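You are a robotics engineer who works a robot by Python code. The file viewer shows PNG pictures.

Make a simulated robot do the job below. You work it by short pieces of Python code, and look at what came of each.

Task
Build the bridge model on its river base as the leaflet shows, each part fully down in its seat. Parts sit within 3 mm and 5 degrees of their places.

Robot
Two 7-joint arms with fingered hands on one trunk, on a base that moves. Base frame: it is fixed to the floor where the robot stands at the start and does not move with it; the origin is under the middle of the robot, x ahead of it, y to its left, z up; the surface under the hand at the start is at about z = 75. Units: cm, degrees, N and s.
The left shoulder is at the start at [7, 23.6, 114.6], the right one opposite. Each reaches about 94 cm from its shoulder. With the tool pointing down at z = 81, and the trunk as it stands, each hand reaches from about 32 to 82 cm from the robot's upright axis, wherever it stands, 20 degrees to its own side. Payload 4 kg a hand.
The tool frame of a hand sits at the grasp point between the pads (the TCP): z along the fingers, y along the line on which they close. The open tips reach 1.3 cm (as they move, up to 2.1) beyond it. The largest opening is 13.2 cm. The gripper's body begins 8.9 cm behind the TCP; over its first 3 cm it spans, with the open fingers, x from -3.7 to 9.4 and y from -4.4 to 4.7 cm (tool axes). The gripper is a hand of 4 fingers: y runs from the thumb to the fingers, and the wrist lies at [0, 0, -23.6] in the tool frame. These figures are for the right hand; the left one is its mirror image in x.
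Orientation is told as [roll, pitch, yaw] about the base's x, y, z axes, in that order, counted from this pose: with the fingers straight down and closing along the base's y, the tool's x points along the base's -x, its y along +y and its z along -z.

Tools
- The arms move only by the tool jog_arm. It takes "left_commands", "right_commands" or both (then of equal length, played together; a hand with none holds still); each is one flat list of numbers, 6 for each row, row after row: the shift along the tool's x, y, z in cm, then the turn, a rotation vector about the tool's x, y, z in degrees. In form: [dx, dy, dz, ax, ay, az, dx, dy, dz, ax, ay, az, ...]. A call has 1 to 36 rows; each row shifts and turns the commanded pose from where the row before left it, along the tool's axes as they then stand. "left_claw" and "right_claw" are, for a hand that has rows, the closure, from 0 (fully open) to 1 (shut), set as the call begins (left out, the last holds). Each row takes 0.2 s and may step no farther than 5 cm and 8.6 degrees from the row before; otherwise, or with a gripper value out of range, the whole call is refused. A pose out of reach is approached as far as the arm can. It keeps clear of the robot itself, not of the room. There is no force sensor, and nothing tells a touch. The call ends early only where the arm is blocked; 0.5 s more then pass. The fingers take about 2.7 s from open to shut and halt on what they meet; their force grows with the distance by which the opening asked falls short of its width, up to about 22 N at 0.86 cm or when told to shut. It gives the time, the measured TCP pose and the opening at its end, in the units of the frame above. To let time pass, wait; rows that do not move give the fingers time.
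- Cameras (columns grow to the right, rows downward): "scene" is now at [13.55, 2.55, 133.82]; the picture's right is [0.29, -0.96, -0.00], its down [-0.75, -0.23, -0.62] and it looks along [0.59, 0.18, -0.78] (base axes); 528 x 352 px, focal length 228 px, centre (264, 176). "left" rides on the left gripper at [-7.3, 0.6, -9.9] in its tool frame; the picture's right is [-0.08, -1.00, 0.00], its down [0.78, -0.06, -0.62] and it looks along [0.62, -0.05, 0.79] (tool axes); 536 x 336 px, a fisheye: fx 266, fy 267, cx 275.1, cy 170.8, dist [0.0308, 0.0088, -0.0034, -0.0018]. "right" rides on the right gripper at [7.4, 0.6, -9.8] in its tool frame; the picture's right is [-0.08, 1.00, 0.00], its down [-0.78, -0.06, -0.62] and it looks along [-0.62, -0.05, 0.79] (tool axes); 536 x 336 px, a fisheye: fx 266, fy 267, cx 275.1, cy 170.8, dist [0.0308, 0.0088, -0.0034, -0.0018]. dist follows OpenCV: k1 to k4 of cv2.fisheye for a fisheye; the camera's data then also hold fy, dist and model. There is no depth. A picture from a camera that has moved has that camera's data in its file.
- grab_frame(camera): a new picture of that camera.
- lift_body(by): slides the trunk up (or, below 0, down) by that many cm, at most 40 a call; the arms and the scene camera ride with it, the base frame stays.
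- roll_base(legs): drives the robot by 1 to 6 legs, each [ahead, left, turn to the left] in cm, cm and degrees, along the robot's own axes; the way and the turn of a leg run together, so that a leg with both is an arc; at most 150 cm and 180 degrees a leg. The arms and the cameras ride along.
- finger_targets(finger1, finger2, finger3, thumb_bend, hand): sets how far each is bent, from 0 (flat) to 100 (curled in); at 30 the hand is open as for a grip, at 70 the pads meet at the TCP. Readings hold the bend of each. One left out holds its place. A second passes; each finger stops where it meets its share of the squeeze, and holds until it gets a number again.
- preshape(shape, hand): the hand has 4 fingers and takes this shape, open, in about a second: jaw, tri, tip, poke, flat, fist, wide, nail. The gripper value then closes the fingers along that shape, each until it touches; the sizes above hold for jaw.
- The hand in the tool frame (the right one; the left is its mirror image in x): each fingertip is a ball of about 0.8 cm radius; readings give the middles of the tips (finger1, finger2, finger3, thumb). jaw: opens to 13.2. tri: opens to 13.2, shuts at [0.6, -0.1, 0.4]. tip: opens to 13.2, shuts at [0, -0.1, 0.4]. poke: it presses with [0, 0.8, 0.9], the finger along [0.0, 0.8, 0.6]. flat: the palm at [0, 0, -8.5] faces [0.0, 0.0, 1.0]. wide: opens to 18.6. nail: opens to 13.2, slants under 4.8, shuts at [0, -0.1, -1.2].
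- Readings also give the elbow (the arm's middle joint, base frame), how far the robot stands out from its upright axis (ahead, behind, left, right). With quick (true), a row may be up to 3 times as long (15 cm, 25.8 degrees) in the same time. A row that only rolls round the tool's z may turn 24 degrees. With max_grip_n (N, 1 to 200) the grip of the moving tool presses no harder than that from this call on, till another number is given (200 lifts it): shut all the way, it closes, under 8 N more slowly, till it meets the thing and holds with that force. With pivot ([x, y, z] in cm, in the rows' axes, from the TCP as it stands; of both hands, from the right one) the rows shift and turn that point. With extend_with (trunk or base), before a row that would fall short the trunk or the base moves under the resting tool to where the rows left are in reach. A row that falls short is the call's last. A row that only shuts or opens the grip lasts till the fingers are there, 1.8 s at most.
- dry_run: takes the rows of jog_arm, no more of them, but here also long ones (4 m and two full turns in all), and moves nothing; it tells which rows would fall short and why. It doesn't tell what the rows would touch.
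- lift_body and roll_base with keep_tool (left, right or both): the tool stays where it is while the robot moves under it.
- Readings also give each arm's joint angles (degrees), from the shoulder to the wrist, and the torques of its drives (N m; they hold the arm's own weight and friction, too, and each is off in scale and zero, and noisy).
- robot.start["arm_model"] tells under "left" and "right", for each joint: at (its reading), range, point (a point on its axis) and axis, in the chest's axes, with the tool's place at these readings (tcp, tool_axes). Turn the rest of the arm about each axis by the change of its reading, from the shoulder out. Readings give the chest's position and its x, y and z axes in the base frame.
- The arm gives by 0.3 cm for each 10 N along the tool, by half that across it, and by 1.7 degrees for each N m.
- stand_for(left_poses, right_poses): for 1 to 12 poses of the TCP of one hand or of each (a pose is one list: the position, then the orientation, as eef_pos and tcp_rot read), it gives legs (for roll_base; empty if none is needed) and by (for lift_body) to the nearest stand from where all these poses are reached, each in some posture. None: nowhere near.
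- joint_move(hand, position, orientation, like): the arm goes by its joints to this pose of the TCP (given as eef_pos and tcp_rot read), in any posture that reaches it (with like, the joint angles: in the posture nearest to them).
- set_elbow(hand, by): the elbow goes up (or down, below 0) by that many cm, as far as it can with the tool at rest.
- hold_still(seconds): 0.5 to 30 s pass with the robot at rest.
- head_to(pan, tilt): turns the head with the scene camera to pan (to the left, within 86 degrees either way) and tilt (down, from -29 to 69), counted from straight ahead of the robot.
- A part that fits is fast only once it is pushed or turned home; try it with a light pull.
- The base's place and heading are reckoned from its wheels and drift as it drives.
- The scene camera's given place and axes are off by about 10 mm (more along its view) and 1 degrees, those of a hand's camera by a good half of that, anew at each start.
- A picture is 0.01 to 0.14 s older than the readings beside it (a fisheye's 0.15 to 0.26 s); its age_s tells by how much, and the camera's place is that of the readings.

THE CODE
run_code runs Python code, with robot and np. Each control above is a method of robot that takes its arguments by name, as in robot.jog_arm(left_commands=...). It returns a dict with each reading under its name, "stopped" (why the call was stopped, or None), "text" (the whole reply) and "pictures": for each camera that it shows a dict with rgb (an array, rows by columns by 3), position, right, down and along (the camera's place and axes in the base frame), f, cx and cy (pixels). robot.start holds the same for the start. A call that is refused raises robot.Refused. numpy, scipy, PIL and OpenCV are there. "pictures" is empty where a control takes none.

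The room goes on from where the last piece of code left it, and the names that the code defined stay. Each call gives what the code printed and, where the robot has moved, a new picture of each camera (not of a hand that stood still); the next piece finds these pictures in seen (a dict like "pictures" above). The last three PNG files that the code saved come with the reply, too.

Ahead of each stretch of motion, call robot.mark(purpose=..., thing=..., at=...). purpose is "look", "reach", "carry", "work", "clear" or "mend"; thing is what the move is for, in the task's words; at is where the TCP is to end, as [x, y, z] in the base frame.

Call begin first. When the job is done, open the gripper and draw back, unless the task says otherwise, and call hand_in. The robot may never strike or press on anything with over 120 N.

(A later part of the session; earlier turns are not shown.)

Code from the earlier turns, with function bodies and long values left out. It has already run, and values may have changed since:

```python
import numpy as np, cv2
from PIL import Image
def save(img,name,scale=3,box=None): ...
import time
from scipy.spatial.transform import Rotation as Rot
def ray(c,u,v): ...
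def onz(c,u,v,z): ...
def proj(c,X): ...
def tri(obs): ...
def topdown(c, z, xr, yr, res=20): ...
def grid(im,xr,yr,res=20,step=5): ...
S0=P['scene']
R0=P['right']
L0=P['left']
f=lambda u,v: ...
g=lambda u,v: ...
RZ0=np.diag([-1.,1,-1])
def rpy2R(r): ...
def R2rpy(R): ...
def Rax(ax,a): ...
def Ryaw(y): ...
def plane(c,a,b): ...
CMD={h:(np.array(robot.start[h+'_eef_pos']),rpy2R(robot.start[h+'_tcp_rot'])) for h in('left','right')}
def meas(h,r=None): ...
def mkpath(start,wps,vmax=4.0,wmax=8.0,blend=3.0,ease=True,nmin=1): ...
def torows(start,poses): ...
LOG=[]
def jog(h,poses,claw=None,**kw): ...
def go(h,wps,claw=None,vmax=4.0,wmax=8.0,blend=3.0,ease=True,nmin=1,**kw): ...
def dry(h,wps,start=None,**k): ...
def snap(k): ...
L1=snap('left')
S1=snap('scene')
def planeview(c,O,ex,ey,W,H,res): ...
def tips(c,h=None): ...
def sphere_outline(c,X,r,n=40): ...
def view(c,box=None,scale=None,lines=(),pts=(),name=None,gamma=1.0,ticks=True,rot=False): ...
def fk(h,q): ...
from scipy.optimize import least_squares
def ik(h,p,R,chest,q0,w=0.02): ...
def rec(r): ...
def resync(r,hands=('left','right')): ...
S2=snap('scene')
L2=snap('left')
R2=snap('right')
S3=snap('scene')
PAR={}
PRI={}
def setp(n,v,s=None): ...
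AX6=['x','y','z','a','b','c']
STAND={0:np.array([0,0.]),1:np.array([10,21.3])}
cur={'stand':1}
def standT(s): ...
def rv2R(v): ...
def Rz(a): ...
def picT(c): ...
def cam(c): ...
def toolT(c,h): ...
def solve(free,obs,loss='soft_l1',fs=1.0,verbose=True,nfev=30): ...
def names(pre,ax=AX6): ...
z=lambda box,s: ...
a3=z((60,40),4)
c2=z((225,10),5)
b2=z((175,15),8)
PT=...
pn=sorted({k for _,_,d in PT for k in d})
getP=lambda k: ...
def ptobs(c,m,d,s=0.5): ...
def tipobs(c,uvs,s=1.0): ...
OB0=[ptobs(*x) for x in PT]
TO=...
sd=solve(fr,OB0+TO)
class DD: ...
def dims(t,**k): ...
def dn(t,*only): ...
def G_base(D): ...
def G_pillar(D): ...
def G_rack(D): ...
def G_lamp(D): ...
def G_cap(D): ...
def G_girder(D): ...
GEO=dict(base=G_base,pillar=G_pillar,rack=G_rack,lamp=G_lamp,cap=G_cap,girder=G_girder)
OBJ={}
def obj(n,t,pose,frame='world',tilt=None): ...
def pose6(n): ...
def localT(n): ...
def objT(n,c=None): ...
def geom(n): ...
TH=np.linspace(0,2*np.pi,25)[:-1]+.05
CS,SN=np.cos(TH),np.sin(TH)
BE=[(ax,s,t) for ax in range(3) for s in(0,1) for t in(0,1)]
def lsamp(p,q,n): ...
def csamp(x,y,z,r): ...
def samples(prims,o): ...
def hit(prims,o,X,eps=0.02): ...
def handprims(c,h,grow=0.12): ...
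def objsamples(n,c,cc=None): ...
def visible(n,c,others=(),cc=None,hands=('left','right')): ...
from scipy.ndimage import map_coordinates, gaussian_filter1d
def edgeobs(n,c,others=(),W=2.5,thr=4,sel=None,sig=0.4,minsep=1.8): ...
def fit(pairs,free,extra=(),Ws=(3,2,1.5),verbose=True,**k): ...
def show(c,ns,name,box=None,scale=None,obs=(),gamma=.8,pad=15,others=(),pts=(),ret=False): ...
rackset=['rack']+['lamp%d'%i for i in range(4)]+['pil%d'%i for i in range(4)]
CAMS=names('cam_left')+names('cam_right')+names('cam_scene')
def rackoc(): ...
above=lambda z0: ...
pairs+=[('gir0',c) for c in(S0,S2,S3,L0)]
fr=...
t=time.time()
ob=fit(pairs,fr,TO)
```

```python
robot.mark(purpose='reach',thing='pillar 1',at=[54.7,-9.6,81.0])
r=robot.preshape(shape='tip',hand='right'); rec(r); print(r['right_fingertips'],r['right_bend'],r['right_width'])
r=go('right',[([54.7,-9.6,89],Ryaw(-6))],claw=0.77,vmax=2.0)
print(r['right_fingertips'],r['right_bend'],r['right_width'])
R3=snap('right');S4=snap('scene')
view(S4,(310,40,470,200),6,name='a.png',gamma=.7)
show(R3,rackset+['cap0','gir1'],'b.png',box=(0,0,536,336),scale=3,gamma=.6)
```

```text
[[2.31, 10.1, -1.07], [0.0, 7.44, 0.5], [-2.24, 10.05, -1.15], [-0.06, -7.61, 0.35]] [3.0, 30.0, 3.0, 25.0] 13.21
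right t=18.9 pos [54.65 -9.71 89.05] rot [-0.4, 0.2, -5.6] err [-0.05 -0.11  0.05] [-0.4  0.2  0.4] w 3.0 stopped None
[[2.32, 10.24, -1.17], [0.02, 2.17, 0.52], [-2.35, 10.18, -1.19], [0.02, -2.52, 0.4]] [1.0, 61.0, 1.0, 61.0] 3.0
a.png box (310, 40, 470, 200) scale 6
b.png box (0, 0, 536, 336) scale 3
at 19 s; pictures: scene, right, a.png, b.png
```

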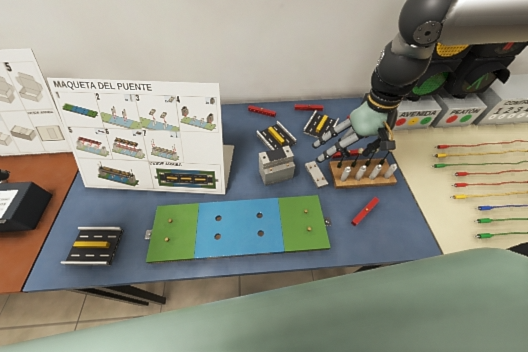

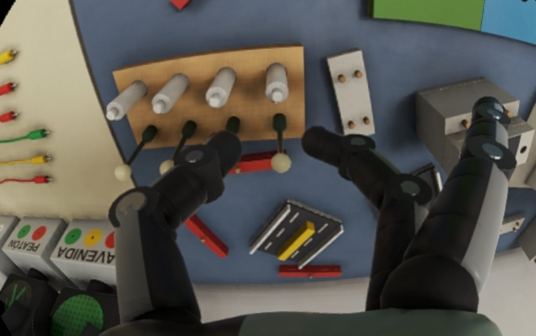

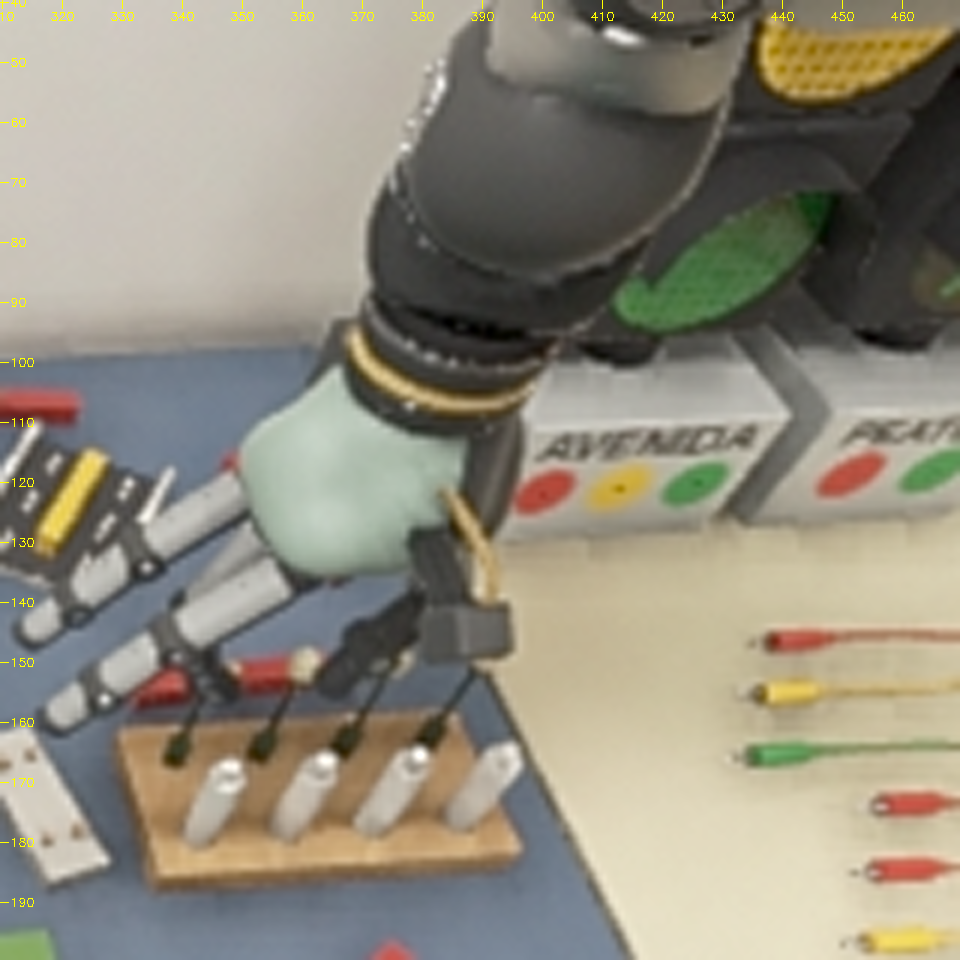

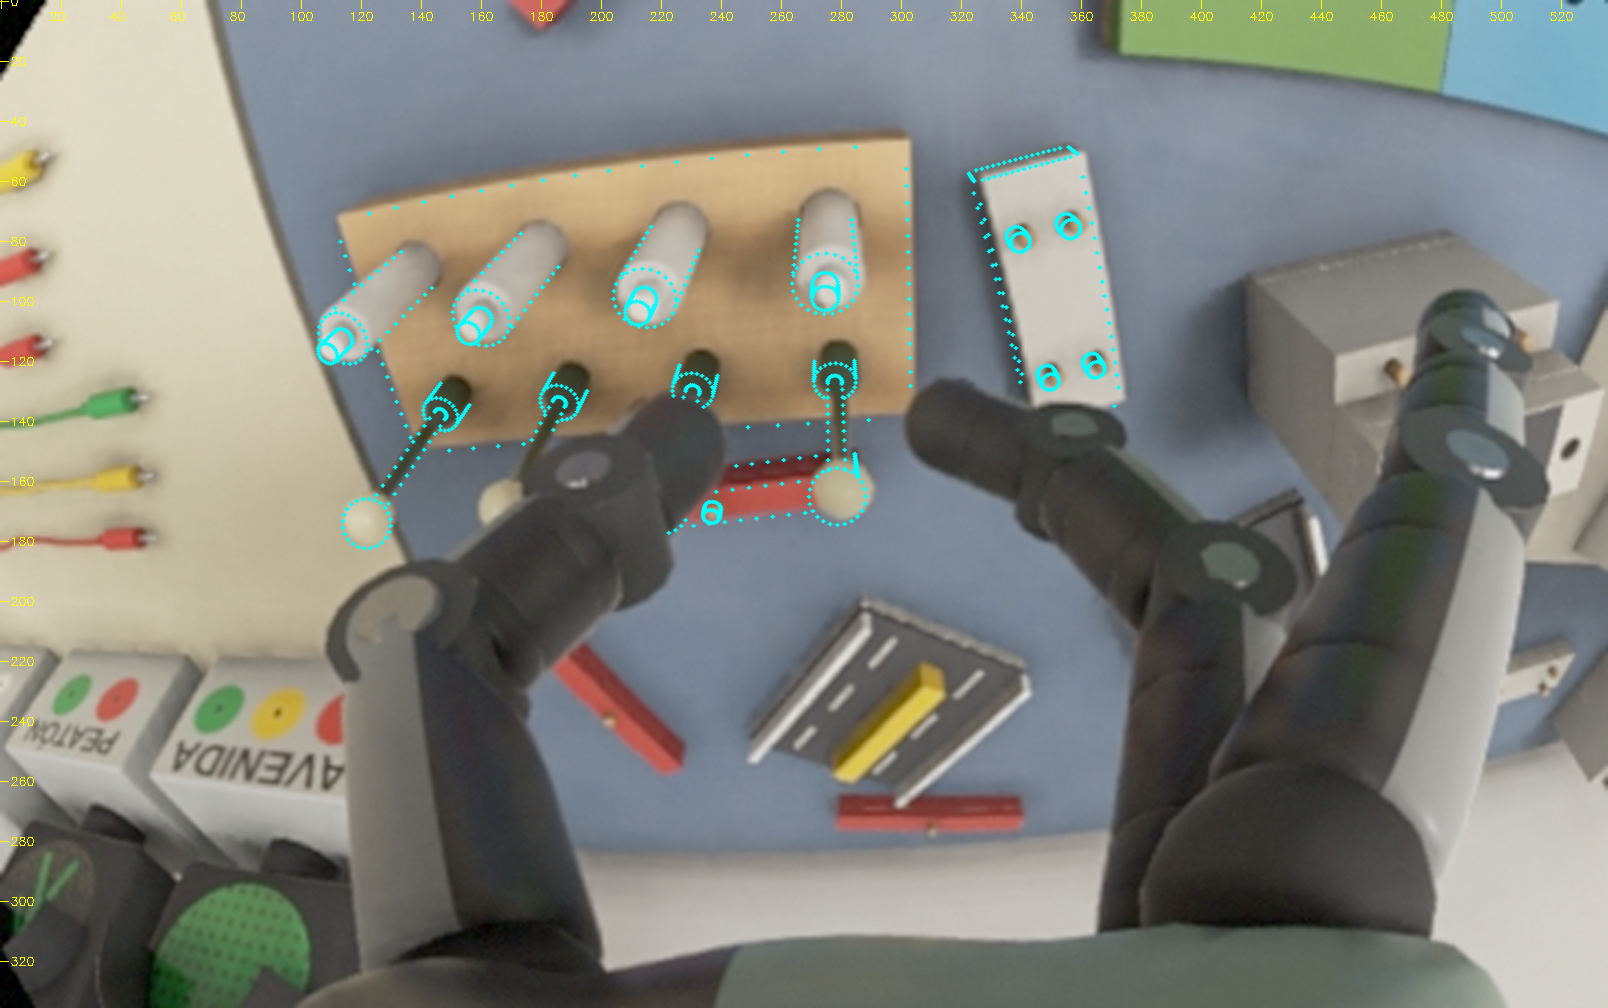

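```python
def ontool(c,h,u,v,x):
    cc=cam(c); p,R=toolT(c,h); o=R.T@(cc['position']-p); d=R.T@ray(cc,u,v); return o+d*(x-o[0])/d[0]
for nm,c,uv,x in(('thumb DIP',R3,(194,156),1.0),('thumb PIP',R3,(131,203),1.1),('f2 DIP',R3,(358,142),.9),('f2 PIP',R3,(410,188),1.),('thumb tip',R3,(226,147),0),('f2 tip',R3,(316,140),0),('open thumb DIP',R0,(123,163),1),('open thumb PIP',R0,(119,207),1.1),('f1 DIP',R0,(443,100),3.2),('f1 PIP',R0,(464,140),3.3),('f1 DIP',R3,(494,113),3.2),('f1 PIP',R3,(492,152),3.3)):
    print(nm,np.round(ontool(c,'right',*uv,x),2))
view(cam(R3),(170,100,400,220),7,[sphere_outline(cam(R3),t,0.8) for t in tips(R3)],name='a.png',gamma=0.5)
print(R3['position'],R3['right'],R3['age_s'],R3['state']['right_eef_pos'],R3['state']['right_tcp_rot'])
for c in (R0,R2,R3):
    p,R=np.array(c['state']['right_eef_pos']),rpy2R(c['state']['right_tcp_rot']); print(np.round(R.T@(c['position']-p),3),np.round(R.T@c['right'],4),np.round(R.T@c['along'],4))
```

```text
thumb DIP [ 1.   -3.37 -1.22]
thumb PIP [ 1.1  -5.23 -4.09]
f2 DIP [ 0.9   3.77 -0.87]
f2 PIP [ 1.    4.87 -4.1 ]
thumb tip [ 0.   -2.42  0.86]
f2 tip [0.   2.16 0.9 ]
open thumb DIP [ 1.   -7.07 -1.69]
open thumb PIP [ 1.1  -5.73 -4.66]
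f1 DIP [ 3.2   6.69 -2.07]
f1 PIP [ 3.3   5.63 -5.06]
f1 DIP [ 3.2   8.99 -2.68]
f1 PIP [ 3.3   6.6  -5.34]
a.png box (170, 100, 400, 220) scale 7
[47.19 -8.28 98.85] [ 0.1759  0.9844 -0.003 ] 0.213 [54.65, -9.71, 89.05] [-0.4, 0.2, -5.6]
[  7.467   0.5   -10.017] [-7.890e-02  9.969e-01  2.000e-04] [-0.6149 -0.0487  0.7871]
[ 7.458  0.524 -9.796] [-7.550e-02  9.971e-01  5.000e-04] [-0.6153 -0.047   0.7869]
[ 7.598  0.627 -9.778] [-0.079   0.9969 -0.0042] [-0.6162 -0.0455  0.7863]
at 19 s; pictures: a.png
```

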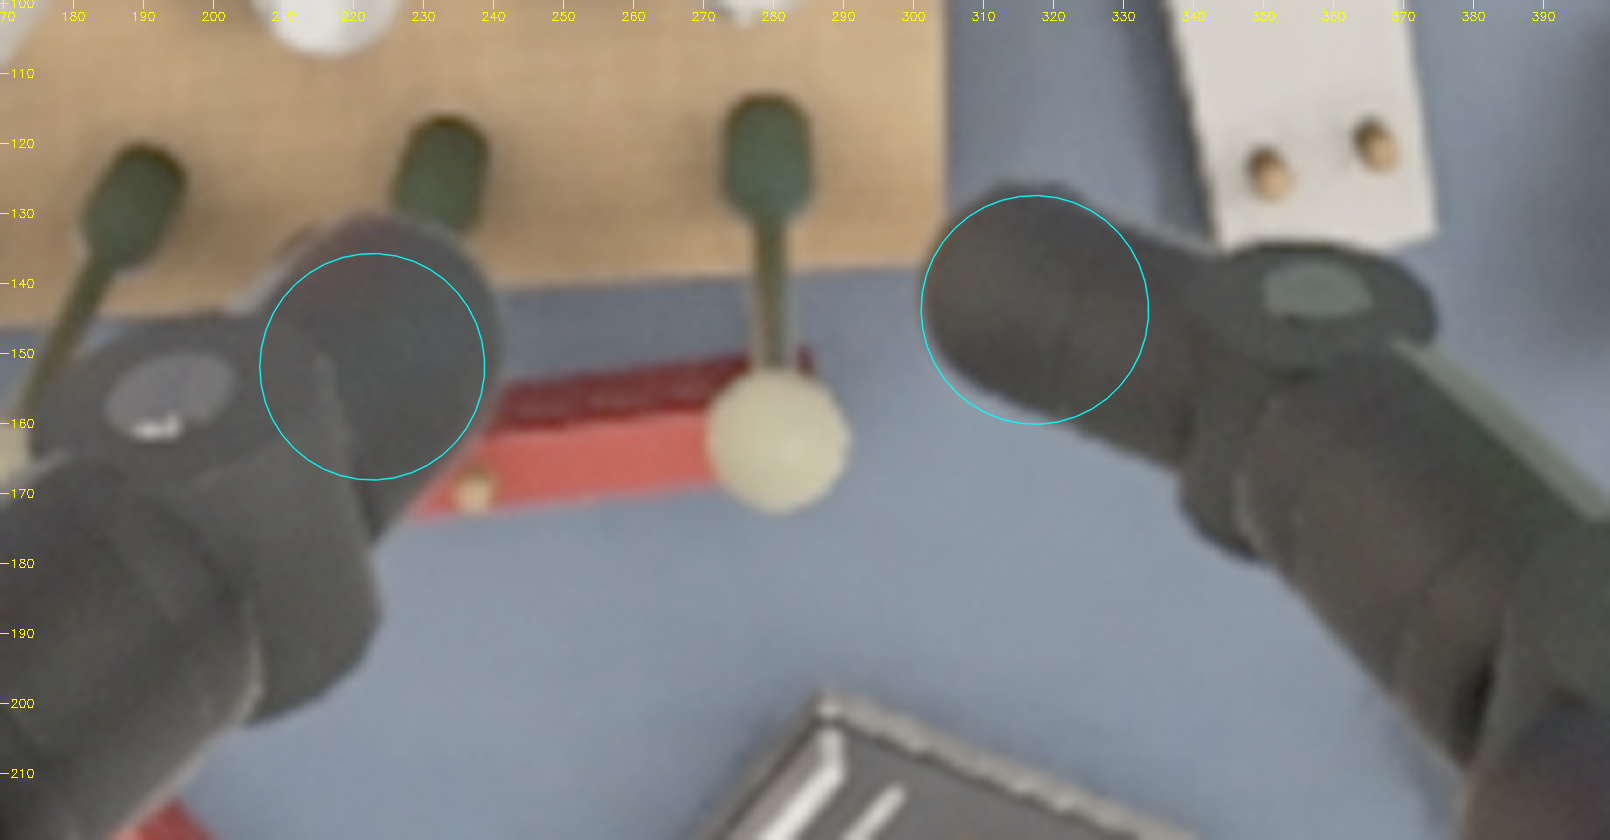

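```python
def fingerchain(t,i,h):
    if i<3:
        ys=[0.8,2.2,7.4,10.2]; y=t[1]
        PIP=[np.interp(y,ys,[4.3,4.9,5.65,6.6]),np.interp(y,ys,[-4.1,-4.2,-4.9,-5.3])]; DIP=[np.interp(y,ys,[2.5,3.7,6.9,9.0]),np.interp(y,ys,[-.9,-1.,-1.8,-2.7])]; root=[3.2,-8.9]; rr=[.8,.95,1.1,1.25]
    else:
        ys=[1.,2.5,7.55,10.3]; y=-t[1]
        PIP=[-np.interp(y,ys,[4.5,5.2,5.7,6.6]),np.interp(y,ys,[-4.,-4.1,-4.7,-5.3])]; DIP=[-np.interp(y,ys,[2.4,3.5,7.07,9.]),np.interp(y,ys,[-1.1,-1.2,-1.7,-2.7])]; root=[-3.6,-8.9]; rr=[.9,1.12,1.3,1.4]
    return np.array([t,[t[0],*DIP],[t[0],*PIP],[t[0],*root]]),rr
def handsph(T,h,n=6):
    out=[]
    for i,t in enumerate(np.array(T)):
        ch,rr=fingerchain(t,i,h)
        for k in range(3):
            for s in np.linspace(0,1,n,endpoint=False): out.append([*(ch[k]*(1-s)+ch[k+1]*s),rr[k]*(1-s)+rr[k+1]*s])
    sx=1 if h=='right' else -1
    for x in(-1.5,1.5):
        for y in(-2,2):
            for z_ in(-11.2,-14): out.append([x,y,z_,2.8])
    out.append([sx*7.6,.6,-10.8,2.2]); out+= [[0,0,z_,4.3] for z_ in(-17,-20,-23.6)]
    return np.array(out)
def handprims(c,h,grow=0.15):
    S=handsph(c['state'][h+'_fingertips'],h)
    return [('sph',*s[:3],s[3]+grow) for s in S if not(c['name']==h and abs(s[0])>7)]
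def mktips(shape,w,h='right'):
    sx=1 if h=='right' else -1; y=w/2+.75; o=[10.2,-1.15] if shape=='tip' else [y,.5]
    return [[2.3*sx,*o],[0,y,.5],[-2.3*sx,*o],[0,-w/2-.95,.4]]
def sdf(prims,X):
    d=np.full(len(X),1e3)
    for p in prims:
        if p[0]=='box':
            lo,hi=np.array(p[1]),np.array(p[2]); q=np.abs(X-(lo+hi)/2)-(hi-lo)/2
        elif p[0]=='cyl': q=np.stack([np.hypot(X[:,0]-p[1],X[:,1]-p[2])-p[5],np.abs(X[:,2]-(p[3]+p[4])/2)-(p[4]-p[3])/2],1)
        elif p[0]=='sph': d=np.minimum(d,np.linalg.norm(X-p[1:4],axis=1)-p[4]); continue
        else: continue
        d=np.minimum(d,np.linalg.norm(np.maximum(q,0),axis=1)+np.minimum(q.max(1),0))
    return d
def clearance(h,p,R,T,ns,top=4):
    S=handsph(T,h); X=S[:,:3]@R.T+p; out={}
    for n in ns:
        q,Q=objT(n); out[n]=round(float((sdf(geom(n),(X-q)@Q)-S[:,3]).min()),2)
    return sorted(out.items(),key=lambda x:x[1])[:top]
for i in(0,1):
  for yaw in(-46,-36,-26,-6,14,24,34):
    p=pose6('pil%d'%i)[:3]+[0,0,-.7]
    print(i,yaw,clearance('right',p,Ryaw(yaw),mktips('tip',2.6),[n for n in rackset if n not in('pil0','pil%d'%i)]))
# mount and jitter
MOUNT={'right':(np.array([7.45,.57,-9.83]),None),'left':(np.array([-7.35,.57,-9.88]),None)}
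for h in MOUNT:
    cs=[c for c in [R0,L0]+LOG if c['name']==h]; A=[];B=[]
    for c in cs:
        p,R=np.array(c['state'][h+'_eef_pos']),rpy2R(c['state'][h+'_tcp_rot']); A.append(R.T@(c['position']-p)); B.append(R.T@np.array([c['right'],c['down'],c['along']]).T)
        print(h,c['t'],np.round(A[-1],2),c['position'],np.round(Rot.from_matrix(B[0].T@B[-1]).as_rotvec(degrees=True),2))
```

```text
0 -46 [('pil1', 0.99), ('lamp0', 2.07), ('rack', 2.9), ('pil2', 4.46)]
0 -36 [('pil1', 0.46), ('lamp0', 2.74), ('rack', 2.9), ('pil2', 3.87)]
0 -26 [('pil1', -0.03), ('rack', 2.9), ('lamp0', 3.34), ('pil2', 3.38)]
0 -6 [('pil1', -0.63), ('lamp1', 2.67), ('pil2', 2.87), ('rack', 2.9)]
0 14 [('pil1', -0.03), ('lamp1', 1.07), ('rack', 2.9), ('lamp2', 3.04)]
0 24 [('lamp1', 0.36), ('pil1', 0.46), ('lamp0', 2.47), ('rack', 2.9)]
0 34 [('lamp1', -0.14), ('pil1', 1.0), ('lamp0', 1.82), ('rack', 2.9)]
1 -46 [('lamp0', 0.17), ('pil2', 0.87), ('lamp1', 2.07), ('rack', 2.83)]
1 -36 [('lamp0', 0.24), ('pil2', 0.31), ('lamp1', 2.74), ('rack', 2.83)]
1 -26 [('pil2', -0.21), ('lamp0', 0.54), ('rack', 2.83), ('lamp1', 3.34)]
1 -6 [('pil2', -0.71), ('lamp0', 2.14), ('lamp2', 2.62), ('rack', 2.83)]
1 14 [('pil2', -0.12), ('lamp2', 1.0), ('rack', 2.83), ('lamp3', 3.04)]
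1 24 [('lamp2', 0.26), ('pil2', 0.41), ('lamp1', 2.48), ('rack', 2.83)]
1 34 [('lamp2', -0.27), ('pil2', 0.98), ('lamp1', 1.83), ('rack', 2.83)]
right 0 [  7.47   0.5  -10.02] [ 46.88 -12.6  111.46] [-0.  0. -0.]
right 13.9 [ 7.46  0.52 -9.8 ] [ 46.86 -13.05 111.36] [-0.02  0.1  -0.17]
right 18.9 [ 7.6   0.63 -9.78] [47.19 -8.28 98.85] [-0.08  0.19  0.16]
left 0 [ -7.43   0.76 -10.  ] [ 48.13  27.05 109.17] [ 0. -0. -0.]
left 5.6 [-7.38  0.54 -9.89] [ 42.99  45.09 100.72] [-0.03  0.14  0.01]
left 13.9 [-7.24  0.59 -9.83] [ 44.98  68.86 111.12] [-0.06 -0.08  0.08]
at 19 s; pictures: none, as the robot has not moved
```

```python
class TD(dict):
    log=None
    def __getitem__(s,k):
        if s.log is not None: s.log.add(k)
        return dict.__getitem__(s,k)
PAR=TD(PAR)
def solve(free,obs,loss=True,fs=1.0,verbose=True,nfev=30):
    free=list(dict.fromkeys(free)); pr=[n for n in free if n in PRI]; deps=[];lens=[]
    for o in obs:
        PAR.log=set(); lens.append(len(o())); deps.append(PAR.log); PAR.log=None
    st=np.r_[0,np.cumsum(lens)].astype(int); N=st[-1]
    rob=(lambda r:np.sign(r)*np.sqrt(np.log1p((r/(2*fs))**2))*2*fs) if loss else (lambda r:r)
    ev=lambda o:rob(o())*getattr(o,'w',1.)
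    def res(x):
        for n,v in zip(free,x): PAR[n]=float(v)
        return np.concatenate([ev(o) for o in obs]+[[(PAR[n]-PRI[n][0])/PRI[n][1] for n in pr]])
    def jac(x):
        r0=res(x); J=np.zeros((len(r0),len(x)))
        for i,n in enumerate(free):
            PAR[n]=x[i]+1e-4
            for k,o in enumerate(obs):
                if n in deps[k]: J[st[k]:st[k+1],i]=(ev(o)-r0[st[k]:st[k+1]])/1e-4
            PAR[n]=float(x[i])
            if n in PRI: J[N+pr.index(n),i]=1/PRI[n][1]
        return J
    s=least_squares(res,np.array([PAR[n] for n in free]),jac,max_nfev=nfev,xtol=1e-6,ftol=1e-4,x_scale='jac'); res(s.x)
    C=np.linalg.pinv(s.jac.T@s.jac); sd=dict(zip(free,np.sqrt(np.abs(np.diag(C)))))
    if verbose:
        print('rms %.2f n %d'%(np.sqrt(np.mean(s.fun**2)),len(s.fun))); grp={}
        for n in free:
            if verbose==2 or not n.startswith(('j_','P_')): grp.setdefault(n.split('.')[0],[]).append('%s=%.2f(%.2f)'%(n.split('.')[1],PAR[n],sd[n]))
        for k,v in grp.items(): print('  ',k,' '.join(v))
    return sd
def ortho(M): U,_,V=np.linalg.svd(M); return U@V
for h in('right','left'):
    cs=[c for c in [R0,L0]+LOG if c['name']==h]
    MOUNT[h]=(np.array([7.46,.57,-9.86]) if h=='right' else np.array([-7.34,.6,-9.9]),ortho(sum(rpy2R(c['state'][h+'_tcp_rot']).T@np.array([c['right'],c['down'],c['along']]).T for c in cs)))
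NJ=[0]
def prep(c,label=None):
    if 'jit' in c: return c
    c.setdefault('stand',cur['stand']); h=c['name']; NJ[0]+=1; c['jit']='j_%s'%(label or NJ[0])
    for a in AX6: setp(c['jit']+'.'+a,0,(0.05 if a in 'xyz' else 0.09)*(1.4 if h=='scene' else 1))
    if h in MOUNT:
        m,M=MOUNT[h]; p,R=np.array(c['state'][h+'_eef_pos']),rpy2R(c['state'][h+'_tcp_rot'])
        Rc=np.array([c['right'],c['down'],c['along']]).T@M.T; Rm=ortho(R+Rc); pm=(p+np.array(c['position'])-Rm@m)/2
        c['_tool'+h]=(pm,Rm); c['position']=pm+Rm@m; c['Rn']=Rm@M; c['right'],c['down'],c['along']=c['Rn'].T
    return c
def jn(*cs): return [n for c in cs for n in names(c['jit'])]
for nm in 'S0 S2 S3 S4 L0 L1 L2 R0 R2 R3'.split(): prep(globals()[nm],nm)
_snap=snap
def snap(k): return prep(_snap(k))
def G_tips(c,h):
    return [('sph',t[0]*-1,t[1],-t[2],.9 if i==3 else .8) for i,t in enumerate(c['state'][h+'_fingertips'])]
view(cam(R3),(190,115,350,185),9,name='a.png',gamma=.5)
TO=[tipobs(R0,{3:(138,156),0:(423.5,96),1:(415,137),2:(407,172)}),tipobs(L1,{3:(417,169),0:(137.5,108),1:(145,148),2:(153,182)}),tipobs(R3,{3:(223,148.5),1:(317.5,142)},.7)]
PAR['D_lamp.r2']=.5;PAR['D_lamp.a']=5.8
pairs=[('base',c) for c in(S0,S3,S2,L0,L1,L2,R0,R2,R3)]
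for c in(S0,S3,R0,R2,R3):
    pairs+=[(n,c,rackset,dict(sel=above(76.3 if n=='rack' else 77))) for n in rackset]+[('cap0',c),('gir1',c,rackset)]
pairs+=[('gir0',c) for c in(S0,S2,S3,L0)]
fr=CAMS+jn(S0,S2,S3,L0,L1,L2,R0,R2,R3)+names('st0','xyc')+names('base','xyzc')+dn('base','hr')+names('rack','xyzc')+dn('rack','W','L')+dn('pillar','r','r2','h2')+dn('lamp','R','a','r2','r')+dn('cap','L','W','px','py')+dn('girder','L','W')
for k,v in dict(W=15,L=45,b=11,hx=2.5,hy=5.5,py=18).items(): PAR['D_base.'+k]=v
for n in rackset[1:]: fr+=names(n,'xyz')
for n in('cap0','gir0','gir1'): fr+=names(n,'xyzc')
PAR['j_R3.x']=-.1
t=time.time(); ob=fit(pairs,fr,TO,Ws=(4,3,2,1.5),verbose=2); print(time.time()-t); print([np.round(o(),1) for o in TO])
show(R3,rackset+['cap0','gir1'],'b.png',obs=ob)
```

```text
a.png box (190, 115, 350, 185) scale 9
rms 0.73 n 3783
   cam_left x=-0.59(0.04) y=0.03(0.03) z=-0.77(0.05) a=-0.19(0.08) b=0.55(0.08) c=-0.61(0.08)
   cam_right x=-0.07(0.03) y=0.75(0.03) z=-0.22(0.05) a=-0.17(0.09) b=0.44(0.08) c=0.14(0.07)
   cam_scene x=0.64(0.09) y=0.64(0.11) z=-0.67(0.06) a=0.39(0.11) b=-0.01(0.10) c=0.57(0.09)
   st0 x=0.01(0.05) y=-0.04(0.07) c=-0.06(0.06)
   base x=45.86(0.05) y=22.50(0.04) z=76.67(0.05) c=-6.29(0.07)
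   D_base hr=0.79(0.00)
   rack x=56.25(0.06) y=-16.39(0.04) z=76.62(0.06) c=-6.26(0.09)
   D_rack W=9.07(0.02) L=18.07(0.03)
   D_pillar r=0.79(0.00) r2=0.35(0.00) h2=0.88(0.01)
   D_lamp R=0.70(0.00) r=0.21(0.00) a=5.75(0.02) r2=0.64(0.00)
   D_cap L=9.06(0.02) W=3.18(0.02) px=2.49(0.01) py=0.80(0.01)
   D_girder L=10.82(0.02) W=1.43(0.01)
   lamp0 x=59.24(0.05) y=-10.08(0.04) z=83.75(0.06)
   lamp1 x=58.77(0.06) y=-14.46(0.04) z=83.75(0.07)
   lamp2 x=58.27(0.06) y=-18.82(0.04) z=83.79(0.07)
   lamp3 x=57.82(0.06) y=-23.22(0.05) z=83.70(0.06)
   pil0 x=54.62(0.05) y=-9.55(0.04) z=81.54(0.07)
   pil1 x=54.15(0.05) y=-13.92(0.04) z=81.59(0.07)
   pil2 x=53.67(0.06) y=-18.28(0.04) z=81.58(0.06)
   pil3 x=53.22(0.06) y=-22.72(0.05) z=81.45(0.06)
   cap0 x=58.43(0.05) y=-2.73(0.04) z=76.29(0.06) c=8.59(0.11)
   gir0 x=43.99(0.06) y=-12.23(0.05) z=76.43(0.06) c=31.27(0.13)
   gir1 x=64.54(0.06) y=-15.53(0.04) z=76.27(0.07) c=-1.88(0.15)
34.193347215652466
[array([-1.5,  1.1, -0.3,  0.1,  0.9, -0.1, -0.2, -0.4]), array([-1.6,  0.2,  0.2,  0.3, -0.9,  0.8,  0.9, -1.6]), array([ 0.9,  0.5,  1.4, -1.5])]
b.png box (90, 31, 388, 195) scale 4
at 19 s; pictures: a.png, b.png
```

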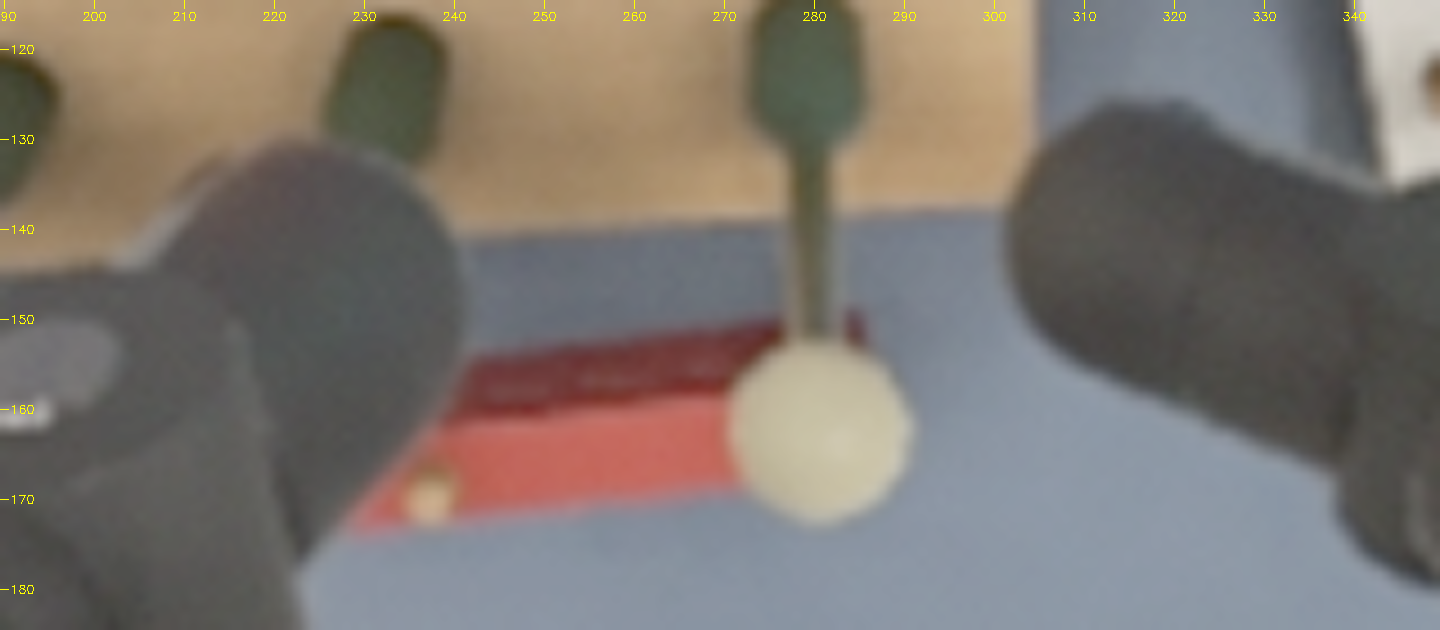

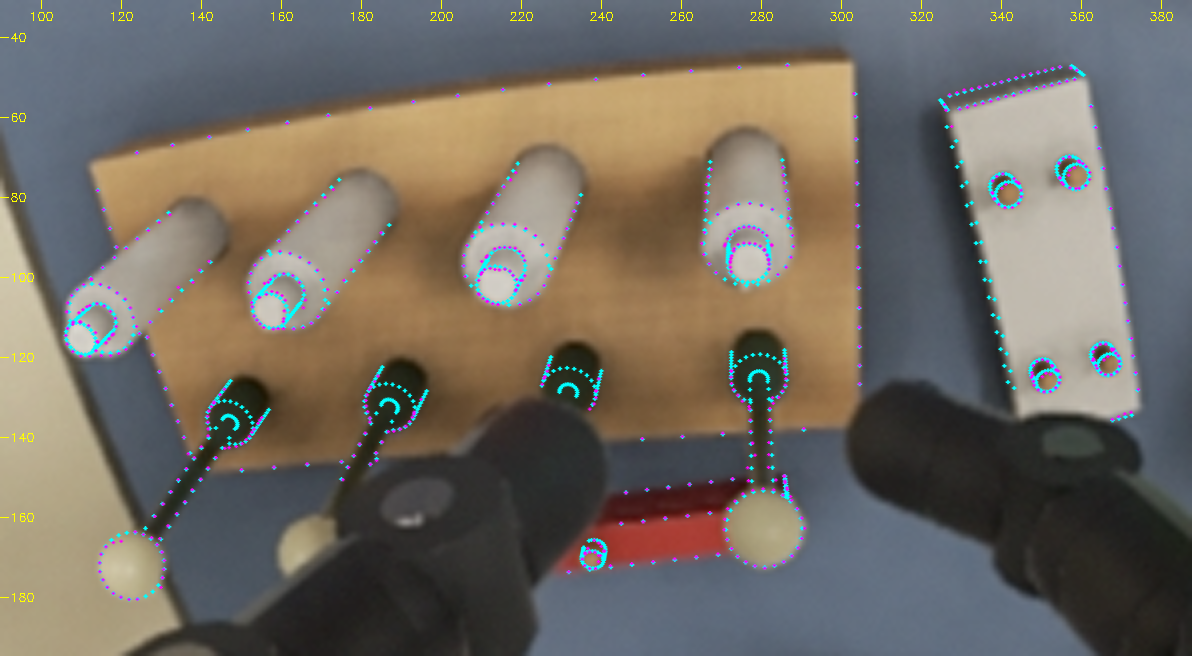

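```python
def bestmeas(h,r):
    p,R=meas(h,r)
    if h in r['pictures']:
        c=r['pictures'][h]; m,M=MOUNT[h]; Rm=ortho(R+np.array([c['right'],c['down'],c['along']]).T@M.T); return (p+np.array(c['position'])-Rm@m)/2,Rm
    return p,R
def after(h,r,K):
    p,R=bestmeas(h,r); e=Rot.from_matrix(R@CMD[h][1].T).as_rotvec(degrees=True); d=p-CMD[h][0]
    print(h,'t=%.1f'%r['clock'],'pos',np.round(p,2),'rot',np.round(R2rpy(R),1),'err',np.round(d,2),np.round(e,1),'w',r[h+'_width'],'' if not r['stopped'] else 'STOPPED '+str(r['stopped']))
    if r['stopped']: print(r['text']); CMD[h]=(p,R)
    elif K: CMD[h]=(CMD[h][0]+K*d,rv2R(K*e)@CMD[h][1])
def jog(h,poses,claw=None,K=0.4,**kw):
    assert len(poses)<=36,len(poses)
    a={h+'_commands':torows(CMD[h],poses)}
    if claw is not None: a[h+'_claw']=float(claw)
    r=robot.jog_arm(**a,**kw); rec(r); CMD[h]=poses[-1]; after(h,r,K)
    if r['stopped']: raise RuntimeError('stopped')
    return r
def claw(w): return float(np.clip(1-w/13.2,0,1))
def grip(h,c,n=None,rows=1):
    kw={} if n is None else dict(max_grip_n=n)
    r=jog(h,[CMD[h]]*rows,c,K=0,**kw); print('   tips',r[h+'_fingertips']); return r
CMD['right']=(R3['_toolright'][0],R3['_toolright'][1])
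Rg=Ryaw(-38); pg=pose6('pil0')[:3]+[0,0,-.5]+Rg@[0,.12,0]
robot.mark(purpose='reach',thing='pillar 1',at=list(np.round(pg,1)))
r=go('right',[(pg+[0,0,3.6],Rg),(pg,Rg)],claw=claw(2.6),vmax=1.5,blend=.8)
R4=snap('right'); print(r['right_fingertips'])
show(R4,rackset,'a.png',box=(150,40,400,220),gamma=.6)
```

```text
right t=21.1 pos [54.62 -9.58 81.05] rot [  0.2   0.  -38.4] err [-0.08 -0.12  0.01] [ 0.2 -0.1 -0.4] w 2.63 
[[2.35, 9.97, -1.0], [-0.04, 2.03, 0.56], [-2.24, 10.01, -0.94], [0.0, -2.4, 0.27]]
a.png box (150, 40, 400, 220) scale 5
at 21 s; pictures: scene, right, a.png
```

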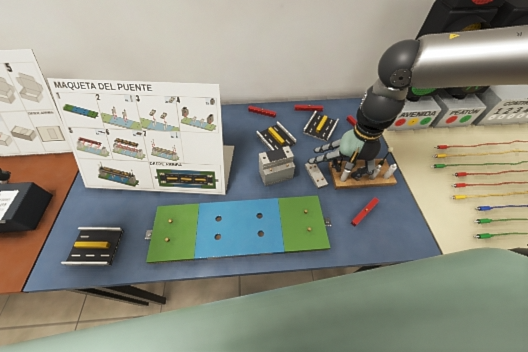

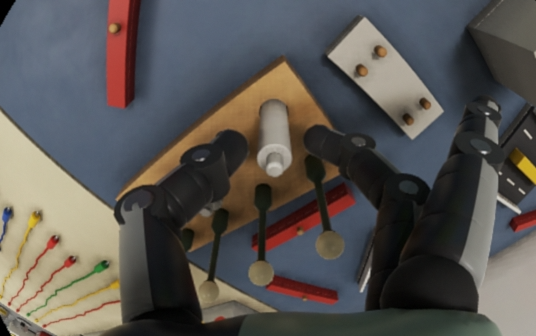

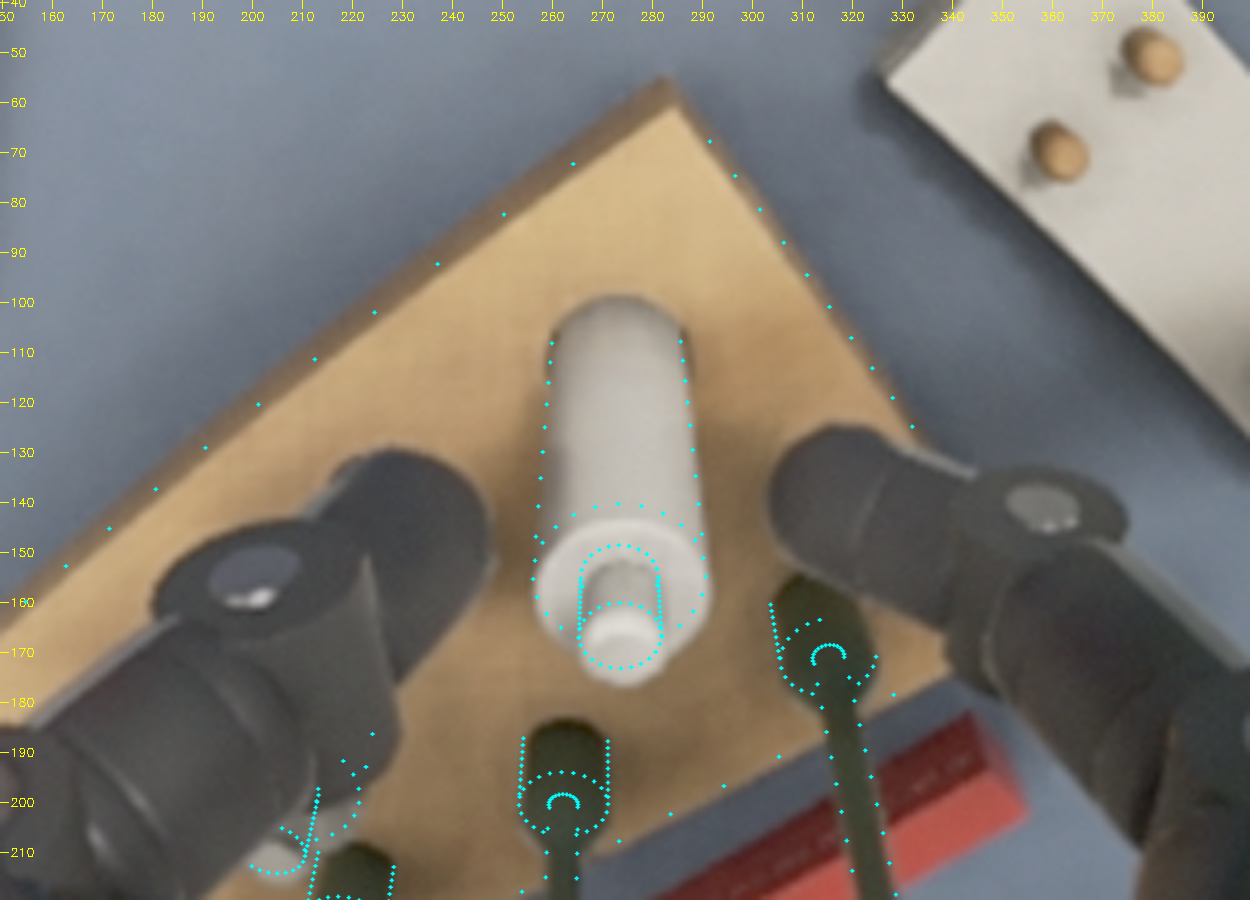

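```python
TO.append(tipobs(R4,{3:(229,147),1:(319,140)},.7))
PAR['j_%d.x'%NJ[0]]=-.1
for i in range(4):
    for a in 'ab': PRI['pil%d.%s'%(i,a)]=(0,1.5); PRI['lamp%d.%s'%(i,a)]=(0,1.5)
pairs+=[(n,R4,rackset,dict(sel=above(76.3 if n=='rack' else 77))) for n in rackset]+[('cap0',R4),('gir1',R4,rackset),('gir0',R4)]
fr+=jn(R4)+[n+'.'+a for n in rackset[1:] for a in 'ab']+dn('cap','H','ph','pr')+dn('girder','H','ph','pr')
ob=fit(pairs,fr,TO,Ws=(4,3,2,1.5)); print([np.round(o(),1) for o in TO])
def intool(n,c,h,loc=(0,0,0)):
    p,R=toolT(c,h); q,Q=objT(n,c); R=R@RZ0; return np.round(R.T@(q+Q@np.array(loc,float)-p),2),np.round(Rot.from_matrix(R.T@Q).as_euler('xyz',degrees=True),1)
print(intool('pil0',R4,'right',(0,0,-1)))
show(R4,rackset+['cap0','gir0'],'a.png',box=(90,0,460,260),obs=ob,gamma=.7)
```

```text
rms 0.74 n 4540
   cam_left x=-0.60(0.04) y=0.05(0.03) z=-0.75(0.04) a=-0.16(0.08) b=0.61(0.08) c=-0.61(0.08)
   cam_right x=-0.08(0.03) y=0.78(0.03) z=-0.26(0.05) a=-0.18(0.09) b=0.35(0.07) c=0.08(0.07)
   cam_scene x=0.62(0.09) y=0.67(0.11) z=-0.67(0.06) a=0.44(0.11) b=0.05(0.10) c=0.52(0.09)
   st0 x=0.04(0.05) y=-0.05(0.06) c=-0.06(0.06)
   base x=45.91(0.04) y=22.44(0.04) z=76.66(0.04) c=-6.27(0.06)
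   D_base hr=0.79(0.00)
   rack x=56.28(0.05) y=-16.46(0.04) z=76.72(0.05) c=-6.22(0.08)
   D_rack W=9.06(0.02) L=18.06(0.03)
   D_pillar r=0.79(0.00) r2=0.37(0.00) h2=0.86(0.01)
   D_lamp R=0.71(0.00) r=0.21(0.00) a=5.65(0.02) r2=0.62(0.00)
   D_cap L=9.05(0.02) W=3.21(0.01) px=2.51(0.01) py=0.80(0.00) H=1.40(0.02) ph=0.71(0.01) pr=0.29(0.00)
   D_girder L=10.81(0.02) W=1.41(0.01) H=1.48(0.01) ph=0.53(0.01) pr=0.25(0.00)
   lamp0 x=59.25(0.04) y=-10.13(0.04) z=83.84(0.05) a=-0.21(0.09) b=-0.25(0.17)
   lamp1 x=58.79(0.05) y=-14.51(0.04) z=83.82(0.05) a=-0.21(0.13) b=-0.10(0.16)
   lamp2 x=58.32(0.05) y=-18.89(0.04) z=83.81(0.05) a=0.12(0.17) b=0.32(0.16)
   lamp3 x=57.84(0.05) y=-23.27(0.04) z=83.81(0.05) a=-0.02(0.20) b=0.07(0.18)
   pil0 x=54.65(0.04) y=-9.60(0.03) z=81.68(0.05) a=-0.82(0.15) b=-1.23(0.24)
   pil1 x=54.20(0.05) y=-13.98(0.04) z=81.63(0.05) a=-0.22(0.28) b=-0.28(0.40)
   pil2 x=53.70(0.05) y=-18.35(0.04) z=81.66(0.06) a=-0.75(0.46) b=-0.74(0.39)
   pil3 x=53.25(0.05) y=-22.77(0.04) z=81.58(0.06) a=-1.39(0.56) b=-0.67(0.34)
   cap0 x=58.53(0.04) y=-2.75(0.04) z=76.16(0.05) c=8.73(0.09)
   gir0 x=44.05(0.05) y=-12.30(0.04) z=76.42(0.05) c=31.22(0.11)
   gir1 x=64.55(0.05) y=-15.61(0.04) z=76.36(0.06) c=-1.79(0.12)
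[array([-0.5,  0.4,  0. , -0.2,  1.3, -0.5,  0.2, -0.9]), array([-1.4,  0.1,  0.1,  0. , -1. ,  0.7,  0.8, -1.6]), array([ 2.2, -0.5,  2.3, -2.3]), array([-3.5,  4. , -4.1,  1.7])]
(array([ 0.06, -0.06, -0.33]), array([-1.1, -1.1, 38.4]))
a.png box (90, 0, 460, 260) scale 3
at 21 s; pictures: a.png
```

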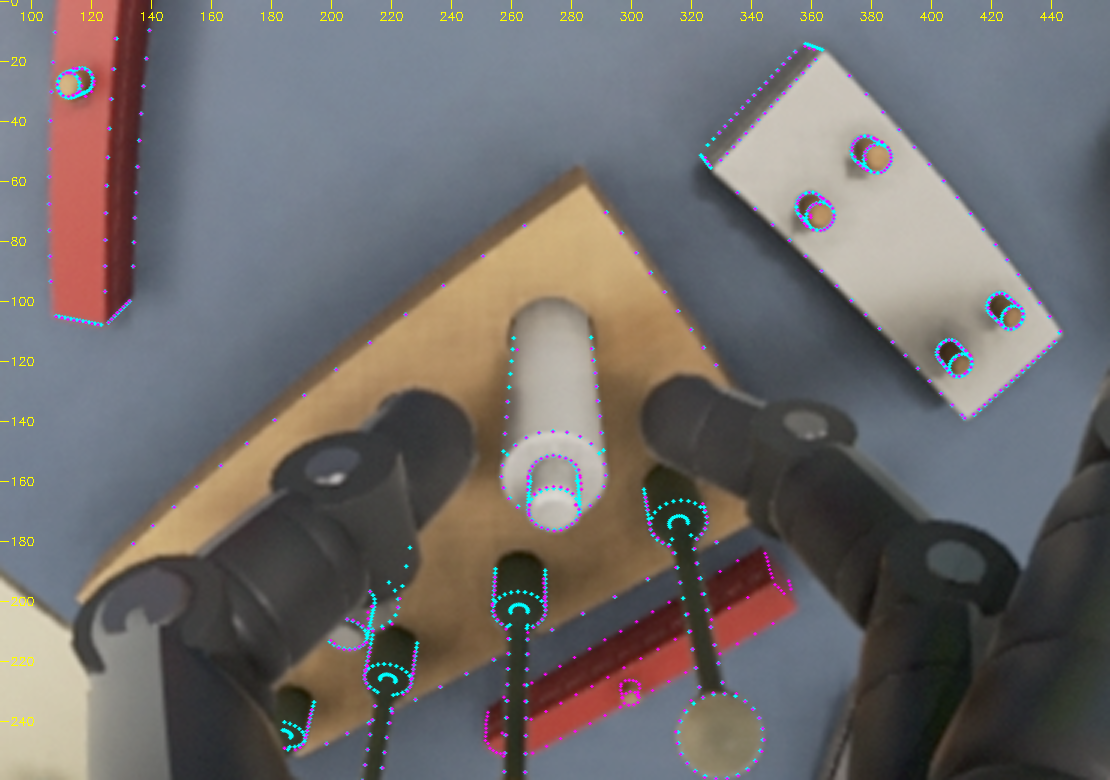

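```python
r=grip('right',1.0,12)
R5=snap('right')
show(R5,['pil0'],'a.png',box=(190,70,360,200),gamma=.6)
```

```text
right t=22.6 pos [54.61 -9.55 81.07] rot [  0.3   0.  -38.5] err [-0.06 -0.04  0.02] [ 0.2 -0.1 -0.3] w 1.35 
   tips [[2.34, 9.13, -0.27], [0.02, 1.14, 0.42], [-2.26, 9.13, -0.32], [0.06, -1.61, 0.32]]
a.png box (190, 70, 360, 200) scale 7
at 23 s; pictures: scene, right, a.png
```

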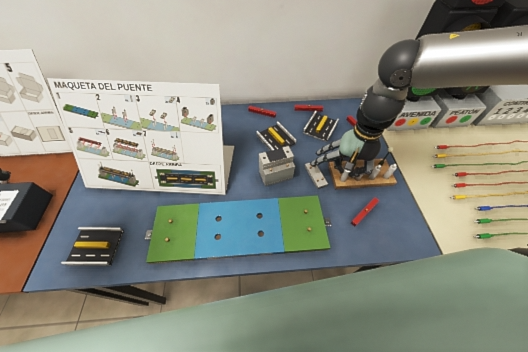

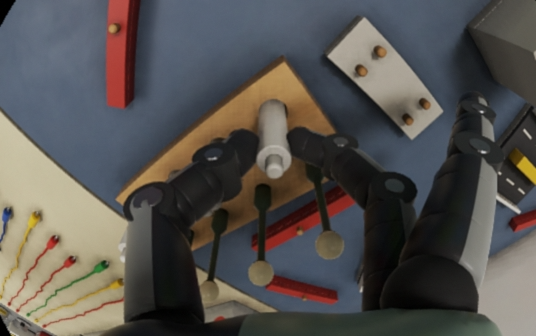

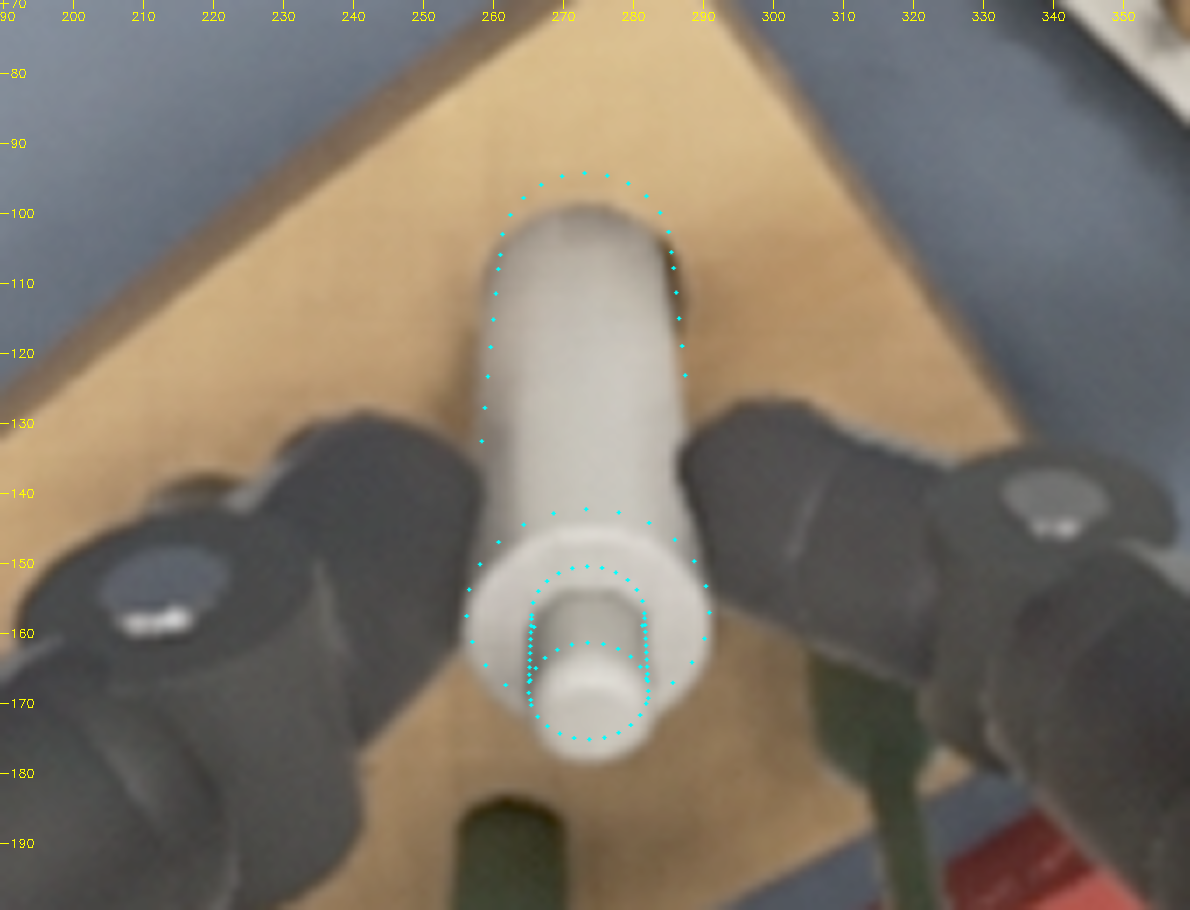

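```python
def G_abut(D):
    # origin: middle of the top's height, over the middle of the foot; ledge on +y
    p=[('box',(-D.W/2,-D.L/2,-D.H),(D.W/2,D.L/2,-D.d)),('box',(-D.W/2,-D.L/2,-D.d),(D.W/2,D.L/2-D.e,0))]
    for s in(-1,1): p+=[('cyl',s*2.5,D.py,-D.d,-D.d+D.ph,.29),('circ',s*D.hx,D.hy,0,D.hr),('line',(s*D.rx,-D.L/2,0),(s*D.rx,D.L/2-D.e,0))]
    return p
GEO['abut']=G_abut
dims('abut',W=(9,.5),L=(6,.5),H=(8.3,.7),d=(2.2,.5),e=(1.6,.4),py=(2.3,.3),ph=(.7,.1),hx=(3.5,.4),hy=(-.8,.5),hr=(.4,.15),rx=(2.5,.4))
X1,_=tri([(cam(S3),*a3(817,471)),(cam(R3),*g(1570,449)),(cam(S0),*f(860,607))]); X2,_=tri([(cam(S3),*a3(911,447)),(cam(S0),*f(951,615))]); print(X1,X2,_)
print(tri([(cam(S3),*a3(844,517)),(cam(R3),*g(1524,340)),(cam(S0),*f(867,658))]),tri([(cam(S3),*a3(910,499)),(cam(R3),*g(1398,373)),(cam(S0),*f(933,664))]))
m=(X1+X2)/2; yaw=np.degrees(np.arctan2(*(X1-X2)[1::-1])); print(yaw)
obj('abut0','abut',[*(m+Rz(yaw)@[0,.8,0]),0,0,yaw])
show(S3,['abut0'],'a.png');show(R3,['abut0'],'b.png');show(L1,['abut0'],'c.png')
```

```text
[61.39876198 12.83576953 83.97320493] [62.06420561  5.96608147 84.36957792] [array([ 0.08, -0.37]), array([-0.19,  0.3 ])]
(array([58.60219961, 11.43758285, 81.76241865]), [array([-0. ,  0.3]), array([-0.08,  0.02]), array([ 0.08, -0.26])]) (array([59.39746284,  6.48106811, 81.6820265 ]), [array([0.05, 0.12]), array([-0.03,  0.24]), array([-0.03, -0.06])])
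95.53278801812931
a.png box (243, 130, 309, 199) scale 10
b.png box (404, 63, 536, 183) scale 8
c.png box (29, 63, 128, 170) scale 9
at 23 s; pictures: a.png, b.png, c.png
```

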